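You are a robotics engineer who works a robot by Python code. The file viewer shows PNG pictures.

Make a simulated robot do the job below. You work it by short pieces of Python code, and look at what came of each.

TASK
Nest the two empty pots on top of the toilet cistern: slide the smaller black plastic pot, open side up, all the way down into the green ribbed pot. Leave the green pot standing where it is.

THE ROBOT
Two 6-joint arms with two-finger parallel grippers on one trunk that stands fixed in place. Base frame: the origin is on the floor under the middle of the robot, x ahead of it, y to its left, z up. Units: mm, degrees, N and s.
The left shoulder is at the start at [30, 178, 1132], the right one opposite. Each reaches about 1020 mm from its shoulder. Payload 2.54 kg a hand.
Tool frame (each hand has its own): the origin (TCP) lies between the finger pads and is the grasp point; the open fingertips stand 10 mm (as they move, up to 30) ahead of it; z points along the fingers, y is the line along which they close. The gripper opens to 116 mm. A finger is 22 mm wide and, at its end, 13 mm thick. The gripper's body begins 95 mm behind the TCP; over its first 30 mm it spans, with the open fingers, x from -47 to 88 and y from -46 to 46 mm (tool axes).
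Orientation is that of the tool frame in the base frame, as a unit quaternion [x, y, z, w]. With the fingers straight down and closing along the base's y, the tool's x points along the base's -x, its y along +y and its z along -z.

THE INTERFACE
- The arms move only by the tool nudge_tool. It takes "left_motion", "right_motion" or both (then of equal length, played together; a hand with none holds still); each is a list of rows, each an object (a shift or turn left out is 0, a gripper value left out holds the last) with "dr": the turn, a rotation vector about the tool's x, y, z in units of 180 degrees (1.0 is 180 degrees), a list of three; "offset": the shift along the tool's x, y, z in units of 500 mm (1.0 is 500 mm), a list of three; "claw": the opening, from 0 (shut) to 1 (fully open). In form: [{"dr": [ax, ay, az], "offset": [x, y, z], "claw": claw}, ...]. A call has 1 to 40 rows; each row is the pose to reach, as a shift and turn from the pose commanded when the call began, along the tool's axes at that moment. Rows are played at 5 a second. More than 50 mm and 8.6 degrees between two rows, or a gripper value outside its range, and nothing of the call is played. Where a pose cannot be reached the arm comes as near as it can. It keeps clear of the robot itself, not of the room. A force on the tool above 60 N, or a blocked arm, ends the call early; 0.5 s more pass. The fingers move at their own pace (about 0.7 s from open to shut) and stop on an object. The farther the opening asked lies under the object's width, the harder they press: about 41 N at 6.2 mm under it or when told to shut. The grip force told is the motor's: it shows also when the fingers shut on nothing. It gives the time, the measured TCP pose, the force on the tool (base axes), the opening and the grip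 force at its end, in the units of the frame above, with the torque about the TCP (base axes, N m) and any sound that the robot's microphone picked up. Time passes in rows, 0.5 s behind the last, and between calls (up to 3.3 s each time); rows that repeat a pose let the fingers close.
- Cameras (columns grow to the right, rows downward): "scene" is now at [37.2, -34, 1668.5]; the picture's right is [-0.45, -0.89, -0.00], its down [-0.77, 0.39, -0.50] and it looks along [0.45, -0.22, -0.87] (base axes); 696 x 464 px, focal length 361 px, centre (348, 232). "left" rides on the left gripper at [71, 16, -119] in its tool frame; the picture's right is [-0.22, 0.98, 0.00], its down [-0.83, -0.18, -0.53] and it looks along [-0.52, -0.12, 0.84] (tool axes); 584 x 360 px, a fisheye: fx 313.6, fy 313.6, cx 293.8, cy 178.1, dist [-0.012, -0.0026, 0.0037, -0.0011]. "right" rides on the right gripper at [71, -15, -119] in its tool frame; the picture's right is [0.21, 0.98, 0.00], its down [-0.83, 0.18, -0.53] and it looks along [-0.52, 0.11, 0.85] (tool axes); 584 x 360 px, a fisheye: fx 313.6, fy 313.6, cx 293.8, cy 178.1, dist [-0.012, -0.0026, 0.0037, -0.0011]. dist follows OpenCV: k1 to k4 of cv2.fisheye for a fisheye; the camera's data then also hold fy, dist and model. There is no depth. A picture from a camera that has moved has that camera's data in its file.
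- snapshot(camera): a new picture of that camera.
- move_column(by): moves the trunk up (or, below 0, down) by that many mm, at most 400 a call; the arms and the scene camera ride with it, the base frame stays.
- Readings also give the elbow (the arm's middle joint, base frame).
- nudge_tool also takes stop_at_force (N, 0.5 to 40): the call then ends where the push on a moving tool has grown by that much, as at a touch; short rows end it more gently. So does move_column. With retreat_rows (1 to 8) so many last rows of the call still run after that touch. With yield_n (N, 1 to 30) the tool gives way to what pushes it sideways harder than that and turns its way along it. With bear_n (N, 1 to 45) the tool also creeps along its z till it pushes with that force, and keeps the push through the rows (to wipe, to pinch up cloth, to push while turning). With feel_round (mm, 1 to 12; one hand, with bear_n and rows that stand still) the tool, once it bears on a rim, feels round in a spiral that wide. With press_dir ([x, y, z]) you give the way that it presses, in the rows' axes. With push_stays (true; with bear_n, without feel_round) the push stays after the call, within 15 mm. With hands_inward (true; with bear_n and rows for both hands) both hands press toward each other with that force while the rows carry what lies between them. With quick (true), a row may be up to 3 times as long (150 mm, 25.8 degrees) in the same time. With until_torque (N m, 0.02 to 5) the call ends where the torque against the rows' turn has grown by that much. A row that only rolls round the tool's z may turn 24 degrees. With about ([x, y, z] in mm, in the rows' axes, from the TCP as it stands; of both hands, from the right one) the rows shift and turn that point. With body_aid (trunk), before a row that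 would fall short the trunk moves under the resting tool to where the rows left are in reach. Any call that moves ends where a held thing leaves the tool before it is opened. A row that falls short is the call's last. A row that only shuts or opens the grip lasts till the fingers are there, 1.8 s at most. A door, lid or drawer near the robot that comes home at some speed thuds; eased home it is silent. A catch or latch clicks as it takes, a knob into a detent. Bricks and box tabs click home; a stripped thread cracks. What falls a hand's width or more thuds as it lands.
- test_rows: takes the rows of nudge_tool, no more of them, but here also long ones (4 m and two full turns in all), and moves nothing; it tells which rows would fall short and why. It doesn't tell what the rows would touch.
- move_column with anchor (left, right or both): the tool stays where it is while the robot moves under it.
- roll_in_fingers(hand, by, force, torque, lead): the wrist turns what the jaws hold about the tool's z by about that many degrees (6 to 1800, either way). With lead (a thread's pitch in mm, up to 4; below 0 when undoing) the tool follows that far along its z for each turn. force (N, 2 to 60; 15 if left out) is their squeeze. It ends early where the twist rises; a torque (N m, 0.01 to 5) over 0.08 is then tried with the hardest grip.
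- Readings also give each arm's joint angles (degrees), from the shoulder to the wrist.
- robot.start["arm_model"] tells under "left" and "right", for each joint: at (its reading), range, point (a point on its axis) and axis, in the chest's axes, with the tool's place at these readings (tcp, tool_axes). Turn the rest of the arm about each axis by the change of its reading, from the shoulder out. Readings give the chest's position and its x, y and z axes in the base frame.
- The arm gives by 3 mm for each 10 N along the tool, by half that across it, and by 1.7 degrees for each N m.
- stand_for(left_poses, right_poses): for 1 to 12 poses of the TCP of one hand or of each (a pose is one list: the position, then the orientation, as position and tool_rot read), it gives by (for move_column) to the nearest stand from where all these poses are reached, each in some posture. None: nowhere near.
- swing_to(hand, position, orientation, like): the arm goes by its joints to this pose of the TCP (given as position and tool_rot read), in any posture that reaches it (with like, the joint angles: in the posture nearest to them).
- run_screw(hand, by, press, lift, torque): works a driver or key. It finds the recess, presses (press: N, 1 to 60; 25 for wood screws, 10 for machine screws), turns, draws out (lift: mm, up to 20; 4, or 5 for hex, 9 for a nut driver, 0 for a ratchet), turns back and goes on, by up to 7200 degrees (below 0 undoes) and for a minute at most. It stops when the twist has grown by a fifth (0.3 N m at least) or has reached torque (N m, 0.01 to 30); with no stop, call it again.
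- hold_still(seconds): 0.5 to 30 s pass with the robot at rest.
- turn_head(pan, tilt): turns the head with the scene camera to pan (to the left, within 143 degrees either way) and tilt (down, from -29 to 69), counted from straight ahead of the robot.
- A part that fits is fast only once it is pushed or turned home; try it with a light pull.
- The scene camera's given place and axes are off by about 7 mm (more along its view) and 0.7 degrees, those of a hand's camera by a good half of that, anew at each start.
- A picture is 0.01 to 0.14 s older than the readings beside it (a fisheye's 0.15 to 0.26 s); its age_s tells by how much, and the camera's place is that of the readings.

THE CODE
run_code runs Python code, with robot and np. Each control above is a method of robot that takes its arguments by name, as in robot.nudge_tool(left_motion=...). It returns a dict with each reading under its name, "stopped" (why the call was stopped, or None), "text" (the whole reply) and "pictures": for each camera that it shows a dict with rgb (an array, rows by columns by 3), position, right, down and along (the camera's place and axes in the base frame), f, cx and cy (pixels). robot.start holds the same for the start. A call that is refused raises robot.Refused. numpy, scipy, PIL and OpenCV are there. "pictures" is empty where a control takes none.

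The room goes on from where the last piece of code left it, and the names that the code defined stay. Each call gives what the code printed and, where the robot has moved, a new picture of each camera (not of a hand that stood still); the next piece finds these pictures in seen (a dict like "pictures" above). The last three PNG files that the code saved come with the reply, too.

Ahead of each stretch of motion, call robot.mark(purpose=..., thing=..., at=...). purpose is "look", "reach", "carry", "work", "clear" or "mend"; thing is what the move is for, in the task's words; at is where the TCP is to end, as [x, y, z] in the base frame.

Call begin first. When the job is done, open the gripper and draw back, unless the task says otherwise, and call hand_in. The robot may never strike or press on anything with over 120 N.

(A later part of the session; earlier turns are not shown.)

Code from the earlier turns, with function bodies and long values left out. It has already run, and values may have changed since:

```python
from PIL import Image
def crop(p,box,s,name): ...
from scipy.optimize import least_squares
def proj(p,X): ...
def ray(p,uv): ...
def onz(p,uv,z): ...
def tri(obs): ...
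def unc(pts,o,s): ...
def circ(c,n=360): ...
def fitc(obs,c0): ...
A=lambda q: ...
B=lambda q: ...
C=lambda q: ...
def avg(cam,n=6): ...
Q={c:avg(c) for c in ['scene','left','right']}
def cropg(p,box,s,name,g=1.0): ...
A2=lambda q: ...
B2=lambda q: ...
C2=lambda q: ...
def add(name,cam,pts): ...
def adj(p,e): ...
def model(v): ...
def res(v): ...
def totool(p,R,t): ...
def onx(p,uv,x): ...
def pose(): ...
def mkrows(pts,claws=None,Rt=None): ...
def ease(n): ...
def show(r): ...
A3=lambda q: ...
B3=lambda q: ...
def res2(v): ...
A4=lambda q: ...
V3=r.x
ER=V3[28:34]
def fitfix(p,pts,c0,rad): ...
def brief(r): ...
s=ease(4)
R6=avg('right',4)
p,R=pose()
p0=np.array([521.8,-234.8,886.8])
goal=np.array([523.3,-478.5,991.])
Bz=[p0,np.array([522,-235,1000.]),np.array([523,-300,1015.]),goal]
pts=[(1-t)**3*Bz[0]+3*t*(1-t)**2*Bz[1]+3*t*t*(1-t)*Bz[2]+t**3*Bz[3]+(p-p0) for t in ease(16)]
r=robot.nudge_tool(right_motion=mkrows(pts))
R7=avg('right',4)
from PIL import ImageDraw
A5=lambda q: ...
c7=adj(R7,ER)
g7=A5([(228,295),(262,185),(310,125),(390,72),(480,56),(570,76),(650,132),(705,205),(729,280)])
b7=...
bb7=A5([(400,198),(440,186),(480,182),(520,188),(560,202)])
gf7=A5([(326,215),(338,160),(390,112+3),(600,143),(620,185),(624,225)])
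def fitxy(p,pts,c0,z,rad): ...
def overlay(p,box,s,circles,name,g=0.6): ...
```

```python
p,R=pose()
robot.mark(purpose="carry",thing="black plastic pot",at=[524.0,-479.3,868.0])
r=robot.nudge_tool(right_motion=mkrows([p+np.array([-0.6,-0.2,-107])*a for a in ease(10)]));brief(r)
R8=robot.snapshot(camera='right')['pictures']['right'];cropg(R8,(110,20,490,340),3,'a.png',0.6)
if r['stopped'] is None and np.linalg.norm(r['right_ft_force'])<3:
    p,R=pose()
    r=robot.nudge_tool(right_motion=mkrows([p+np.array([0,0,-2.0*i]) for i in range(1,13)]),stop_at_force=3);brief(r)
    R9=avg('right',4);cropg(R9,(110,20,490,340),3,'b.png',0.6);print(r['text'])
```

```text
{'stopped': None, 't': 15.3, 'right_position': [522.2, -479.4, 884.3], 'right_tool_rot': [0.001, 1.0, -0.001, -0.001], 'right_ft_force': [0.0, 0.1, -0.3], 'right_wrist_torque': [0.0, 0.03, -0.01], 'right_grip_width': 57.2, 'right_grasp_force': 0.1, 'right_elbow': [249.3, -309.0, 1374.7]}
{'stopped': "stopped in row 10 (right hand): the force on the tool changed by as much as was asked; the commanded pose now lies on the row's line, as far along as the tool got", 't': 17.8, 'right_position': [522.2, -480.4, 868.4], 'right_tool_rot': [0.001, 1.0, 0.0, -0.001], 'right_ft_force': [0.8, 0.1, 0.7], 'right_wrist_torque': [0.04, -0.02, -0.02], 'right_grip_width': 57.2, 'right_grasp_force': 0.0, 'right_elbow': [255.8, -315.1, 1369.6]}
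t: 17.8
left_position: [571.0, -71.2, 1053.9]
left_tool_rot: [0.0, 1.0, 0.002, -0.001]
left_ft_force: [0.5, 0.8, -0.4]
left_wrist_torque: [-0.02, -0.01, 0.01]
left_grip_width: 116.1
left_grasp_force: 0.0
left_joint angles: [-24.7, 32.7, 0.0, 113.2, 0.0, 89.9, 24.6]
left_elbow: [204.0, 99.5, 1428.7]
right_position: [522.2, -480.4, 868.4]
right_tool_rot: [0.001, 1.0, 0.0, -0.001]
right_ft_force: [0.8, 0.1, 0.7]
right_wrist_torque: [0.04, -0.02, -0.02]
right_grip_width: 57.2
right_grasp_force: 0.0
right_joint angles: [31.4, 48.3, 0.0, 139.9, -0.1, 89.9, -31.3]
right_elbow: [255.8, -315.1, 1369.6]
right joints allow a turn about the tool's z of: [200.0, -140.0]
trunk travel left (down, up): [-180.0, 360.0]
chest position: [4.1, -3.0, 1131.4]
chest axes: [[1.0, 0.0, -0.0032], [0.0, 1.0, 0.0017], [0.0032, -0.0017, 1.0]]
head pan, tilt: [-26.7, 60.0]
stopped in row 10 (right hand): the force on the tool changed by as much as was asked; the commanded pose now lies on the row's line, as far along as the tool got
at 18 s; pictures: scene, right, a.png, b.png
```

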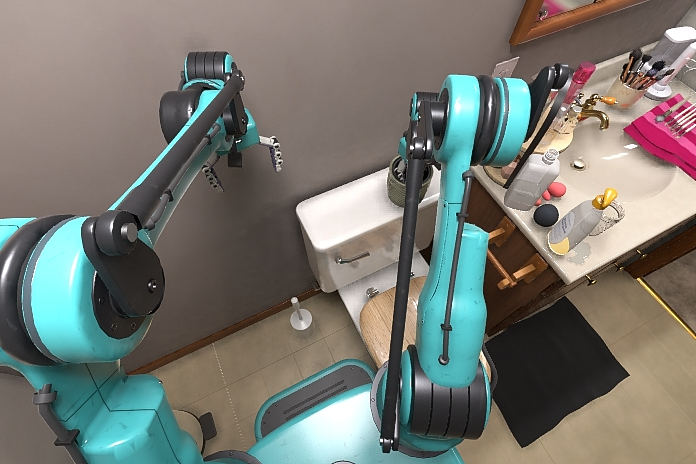

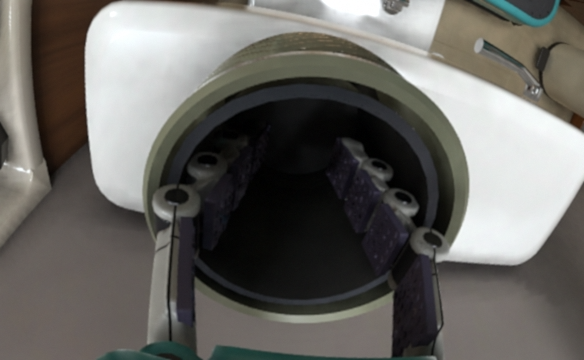

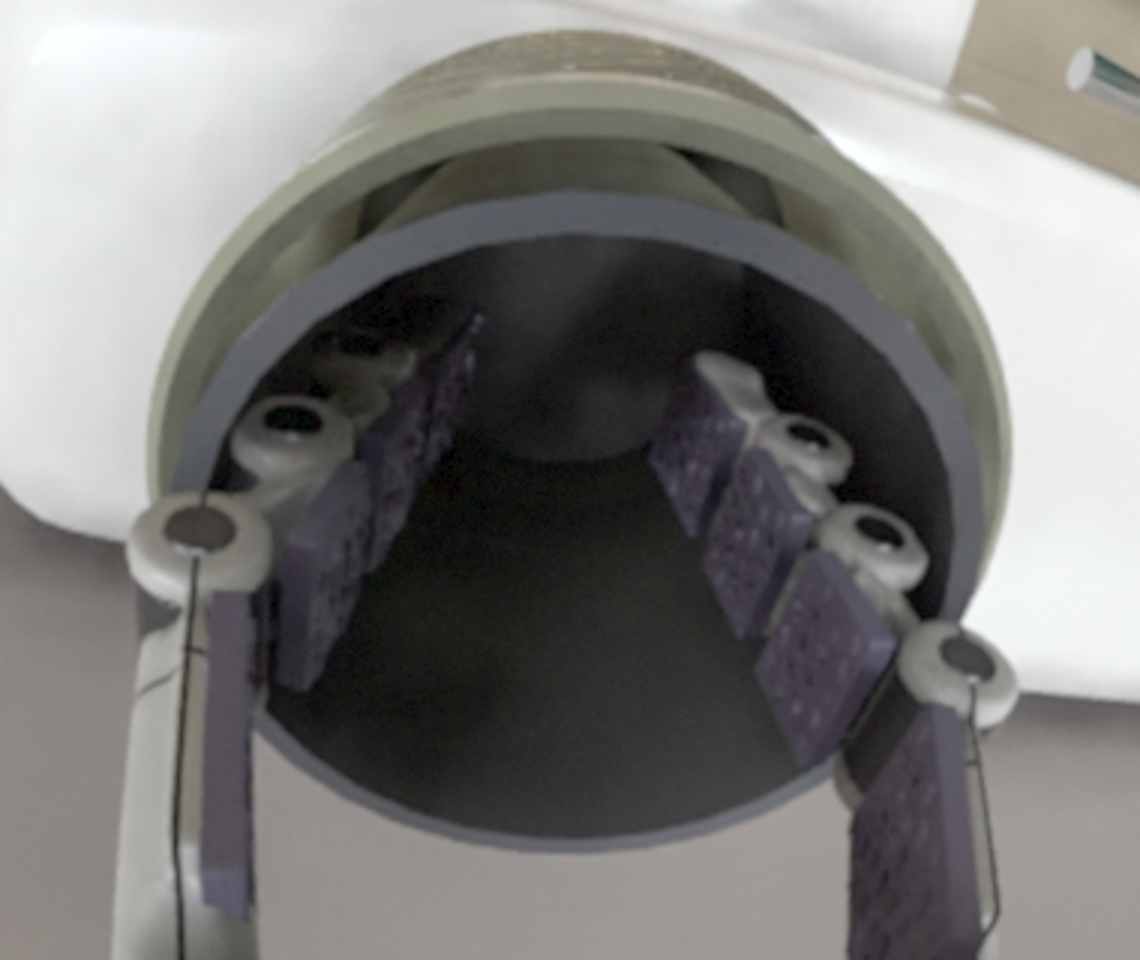

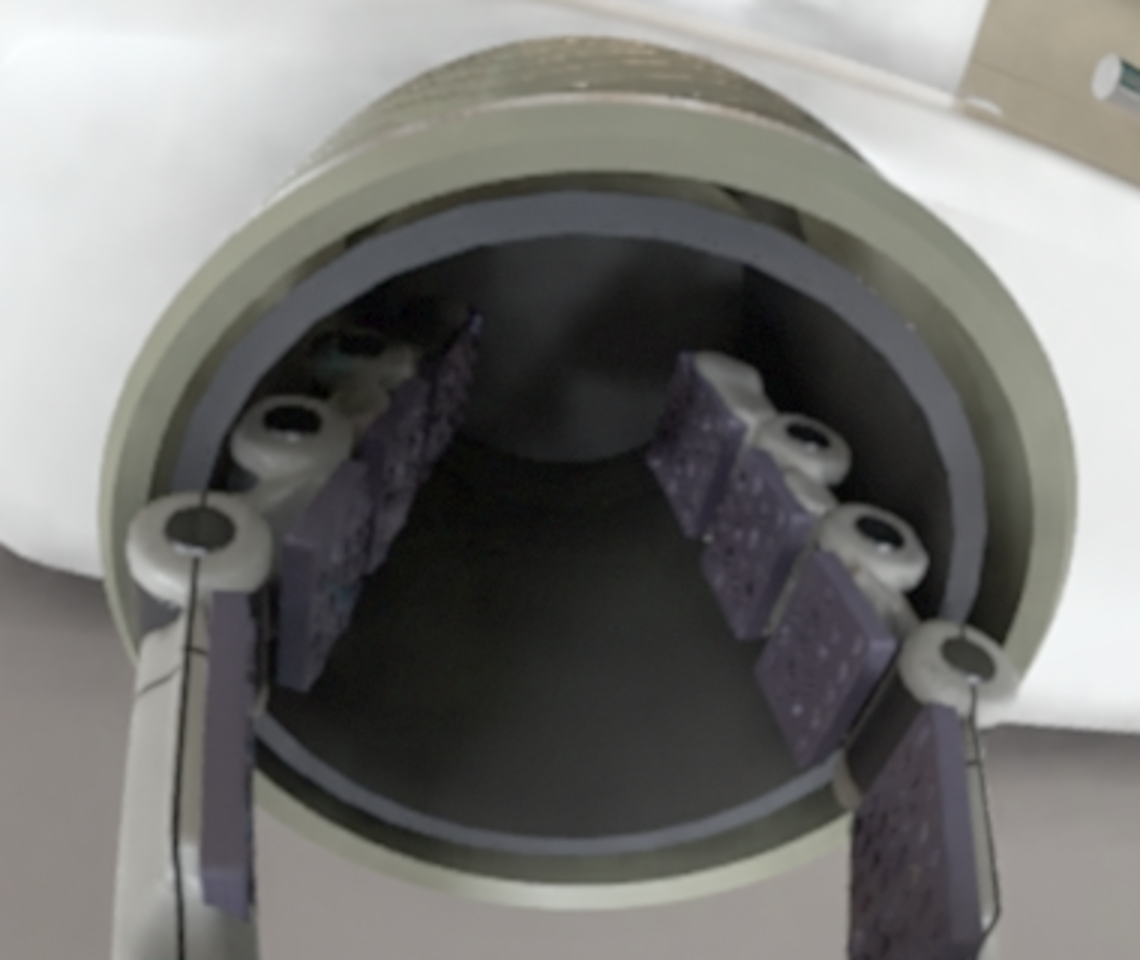

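```python
p,R=pose();goal=np.array([480,-475,1030.])
robot.mark(purpose="clear",thing="black plastic pot",at=[float(a) for a in goal])
r=robot.nudge_tool(right_motion=[{'claw':42/116},{'claw':24/116}]);brief(r)
if r['right_grip_width']<32:
    p,R=pose();pts=[]
    for a in ease(10):
        b=max(0,(a-0.5)/0.5)**2
        pts.append(p+(goal-p)*np.array([b,b,a]))
    r=robot.nudge_tool(right_motion=mkrows(pts));brief(r);print(r['text'][-200:])
RA=avg('right',4);cA=adj(RA,ER)
overlay(cA,(190,60,390,240),5,[([524.6,-478.5,906,60.1],'red'),([524,-478.5,901,50.7],'cyan')],'a.png')
```

```text
{'stopped': None, 't': 18.9, 'right_position': [524.3, -479.2, 869.2], 'right_tool_rot': [0.0, 1.0, 0.001, -0.002], 'right_ft_force': [-0.1, -0.3, 0.5], 'right_mean force': [-0.01, -0.42, 0.13], 'right_wrist_torque': [-0.01, 0.02, 0.02], 'right_grip_width': 23.8, 'right_grasp_force': 0.1, 'right_elbow': [256.7, -316.6, 1364.2]}
{'stopped': None, 't': 21.3, 'right_position': [478.7, -474.8, 1029.7], 'right_tool_rot': [0.0, 1.0, 0.001, -0.001], 'right_ft_force': [-0.6, 0.6, 0.2], 'right_wrist_torque': [0.0, -0.05, -0.01], 'right_grip_width': 23.8, 'right_grasp_force': 0.0, 'right_elbow': [161.4, -262.9, 1448.0]}
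0, -130.0]
trunk travel left (down, up): [-180.0, 360.0]
chest position: [3.7, -2.8, 1131.4]
chest axes: [[1.0, 0.0, -0.0028], [0.0, 1.0, 0.0015], [0.0028, -0.0015, 1.0]]
head pan, tilt: [-26.7, 60.0]
at 21 s; pictures: scene, right, a.png
```

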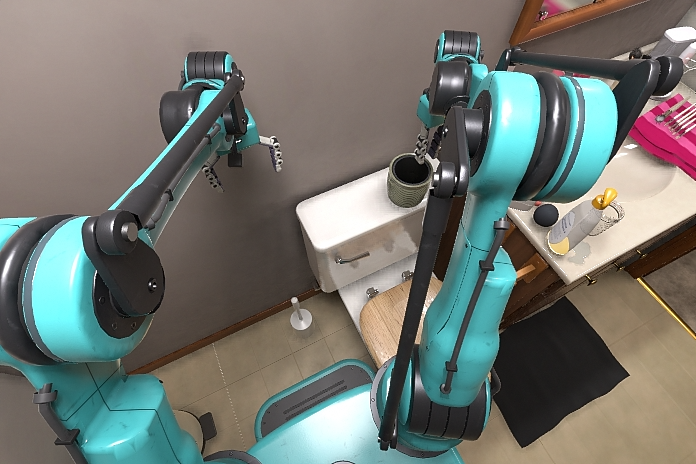

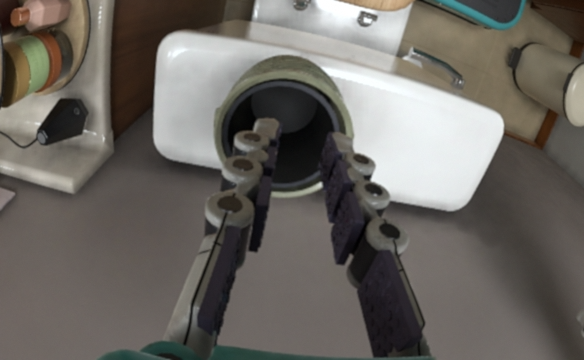

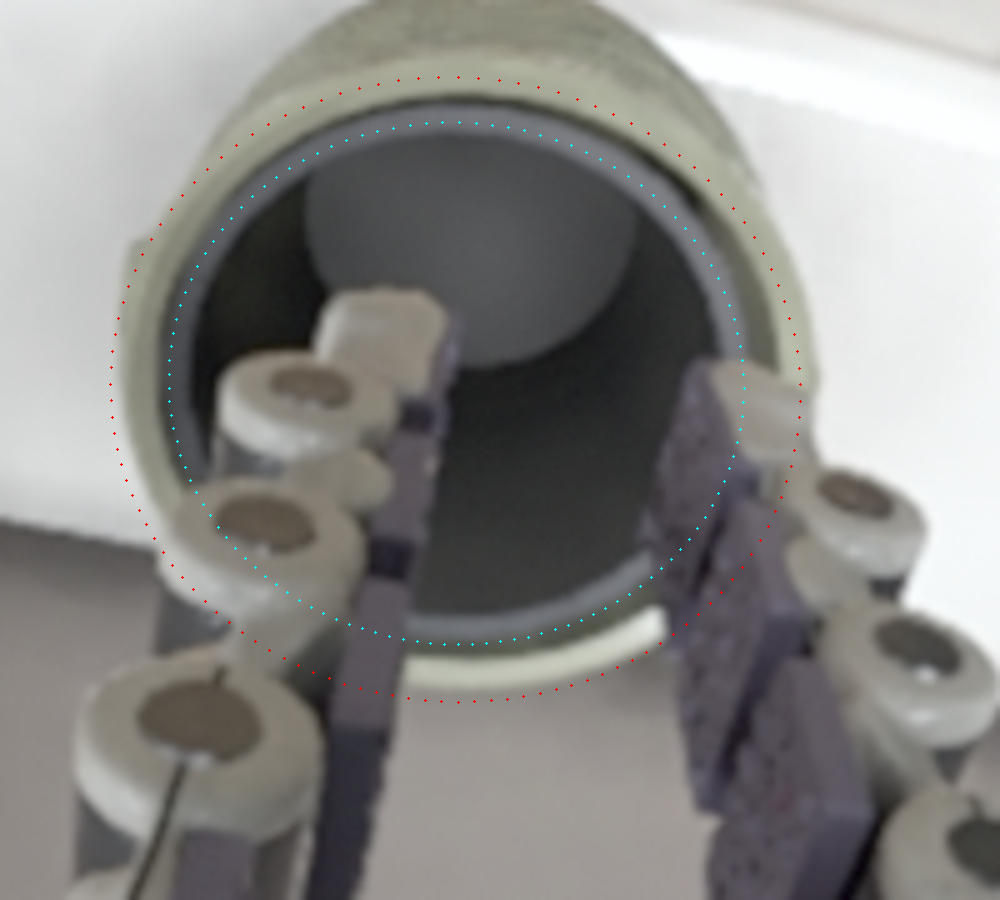

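```python
p,R=pose();goal=np.array([420,-468,1060.]);s=ease(5)
robot.mark(purpose="clear",thing="black plastic pot",at=[float(a) for a in goal])
r=robot.nudge_tool(right_motion=mkrows([p+(goal-p)*a for a in s],np.clip(24/116+(1-24/116)*s,0,1)));brief(r)
SF=avg('scene',4)
a=cropg(Q['scene'],(375,140,450,215),7,'a.png');b=cropg(SF,(375,140,450,215),7,'a.png')
im=Image.new('RGB',(a.width*2,a.height));im.paste(a,(0,0));im.paste(b,(a.width,0));im.save('a.png')
```

```text
{'stopped': None, 't': 22.7, 'right_position': [420.0, -468.9, 1059.5], 'right_tool_rot': [0.001, 1.0, 0.0, 0.002], 'right_ft_force': [0.2, 0.5, 0.1], 'right_wrist_torque': [0.0, -0.03, -0.02], 'right_grip_width': 116.2, 'right_grasp_force': 0.1, 'right_elbow': [106.5, -237.9, 1470.2]}
at 23 s; pictures: scene, right, a.png
```

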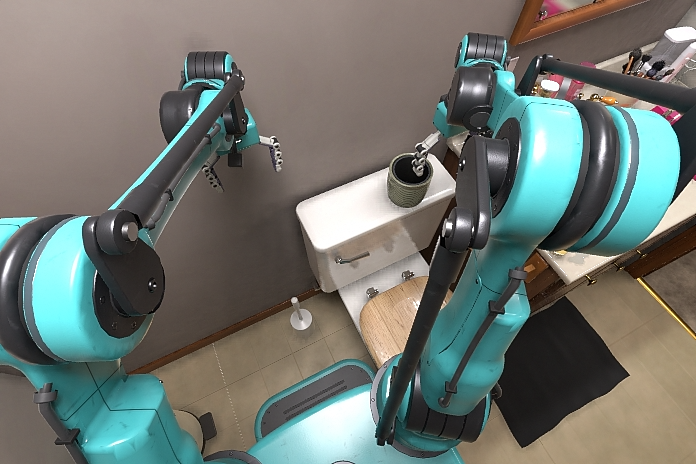

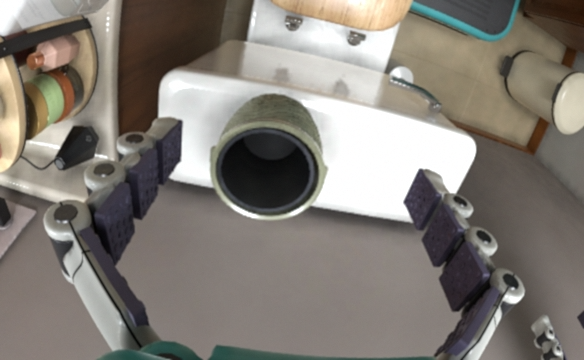

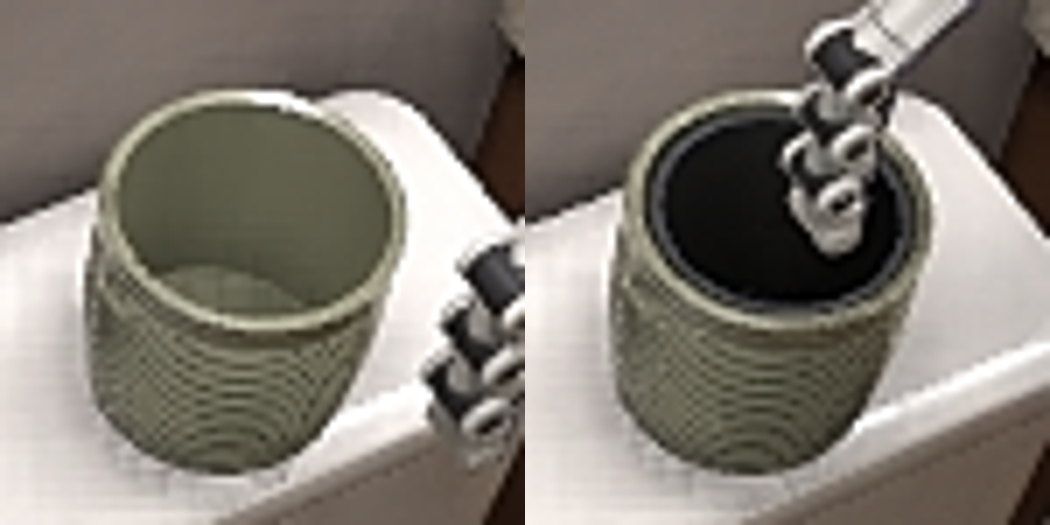

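Request:
hand_in()

```text
Handed in.
```

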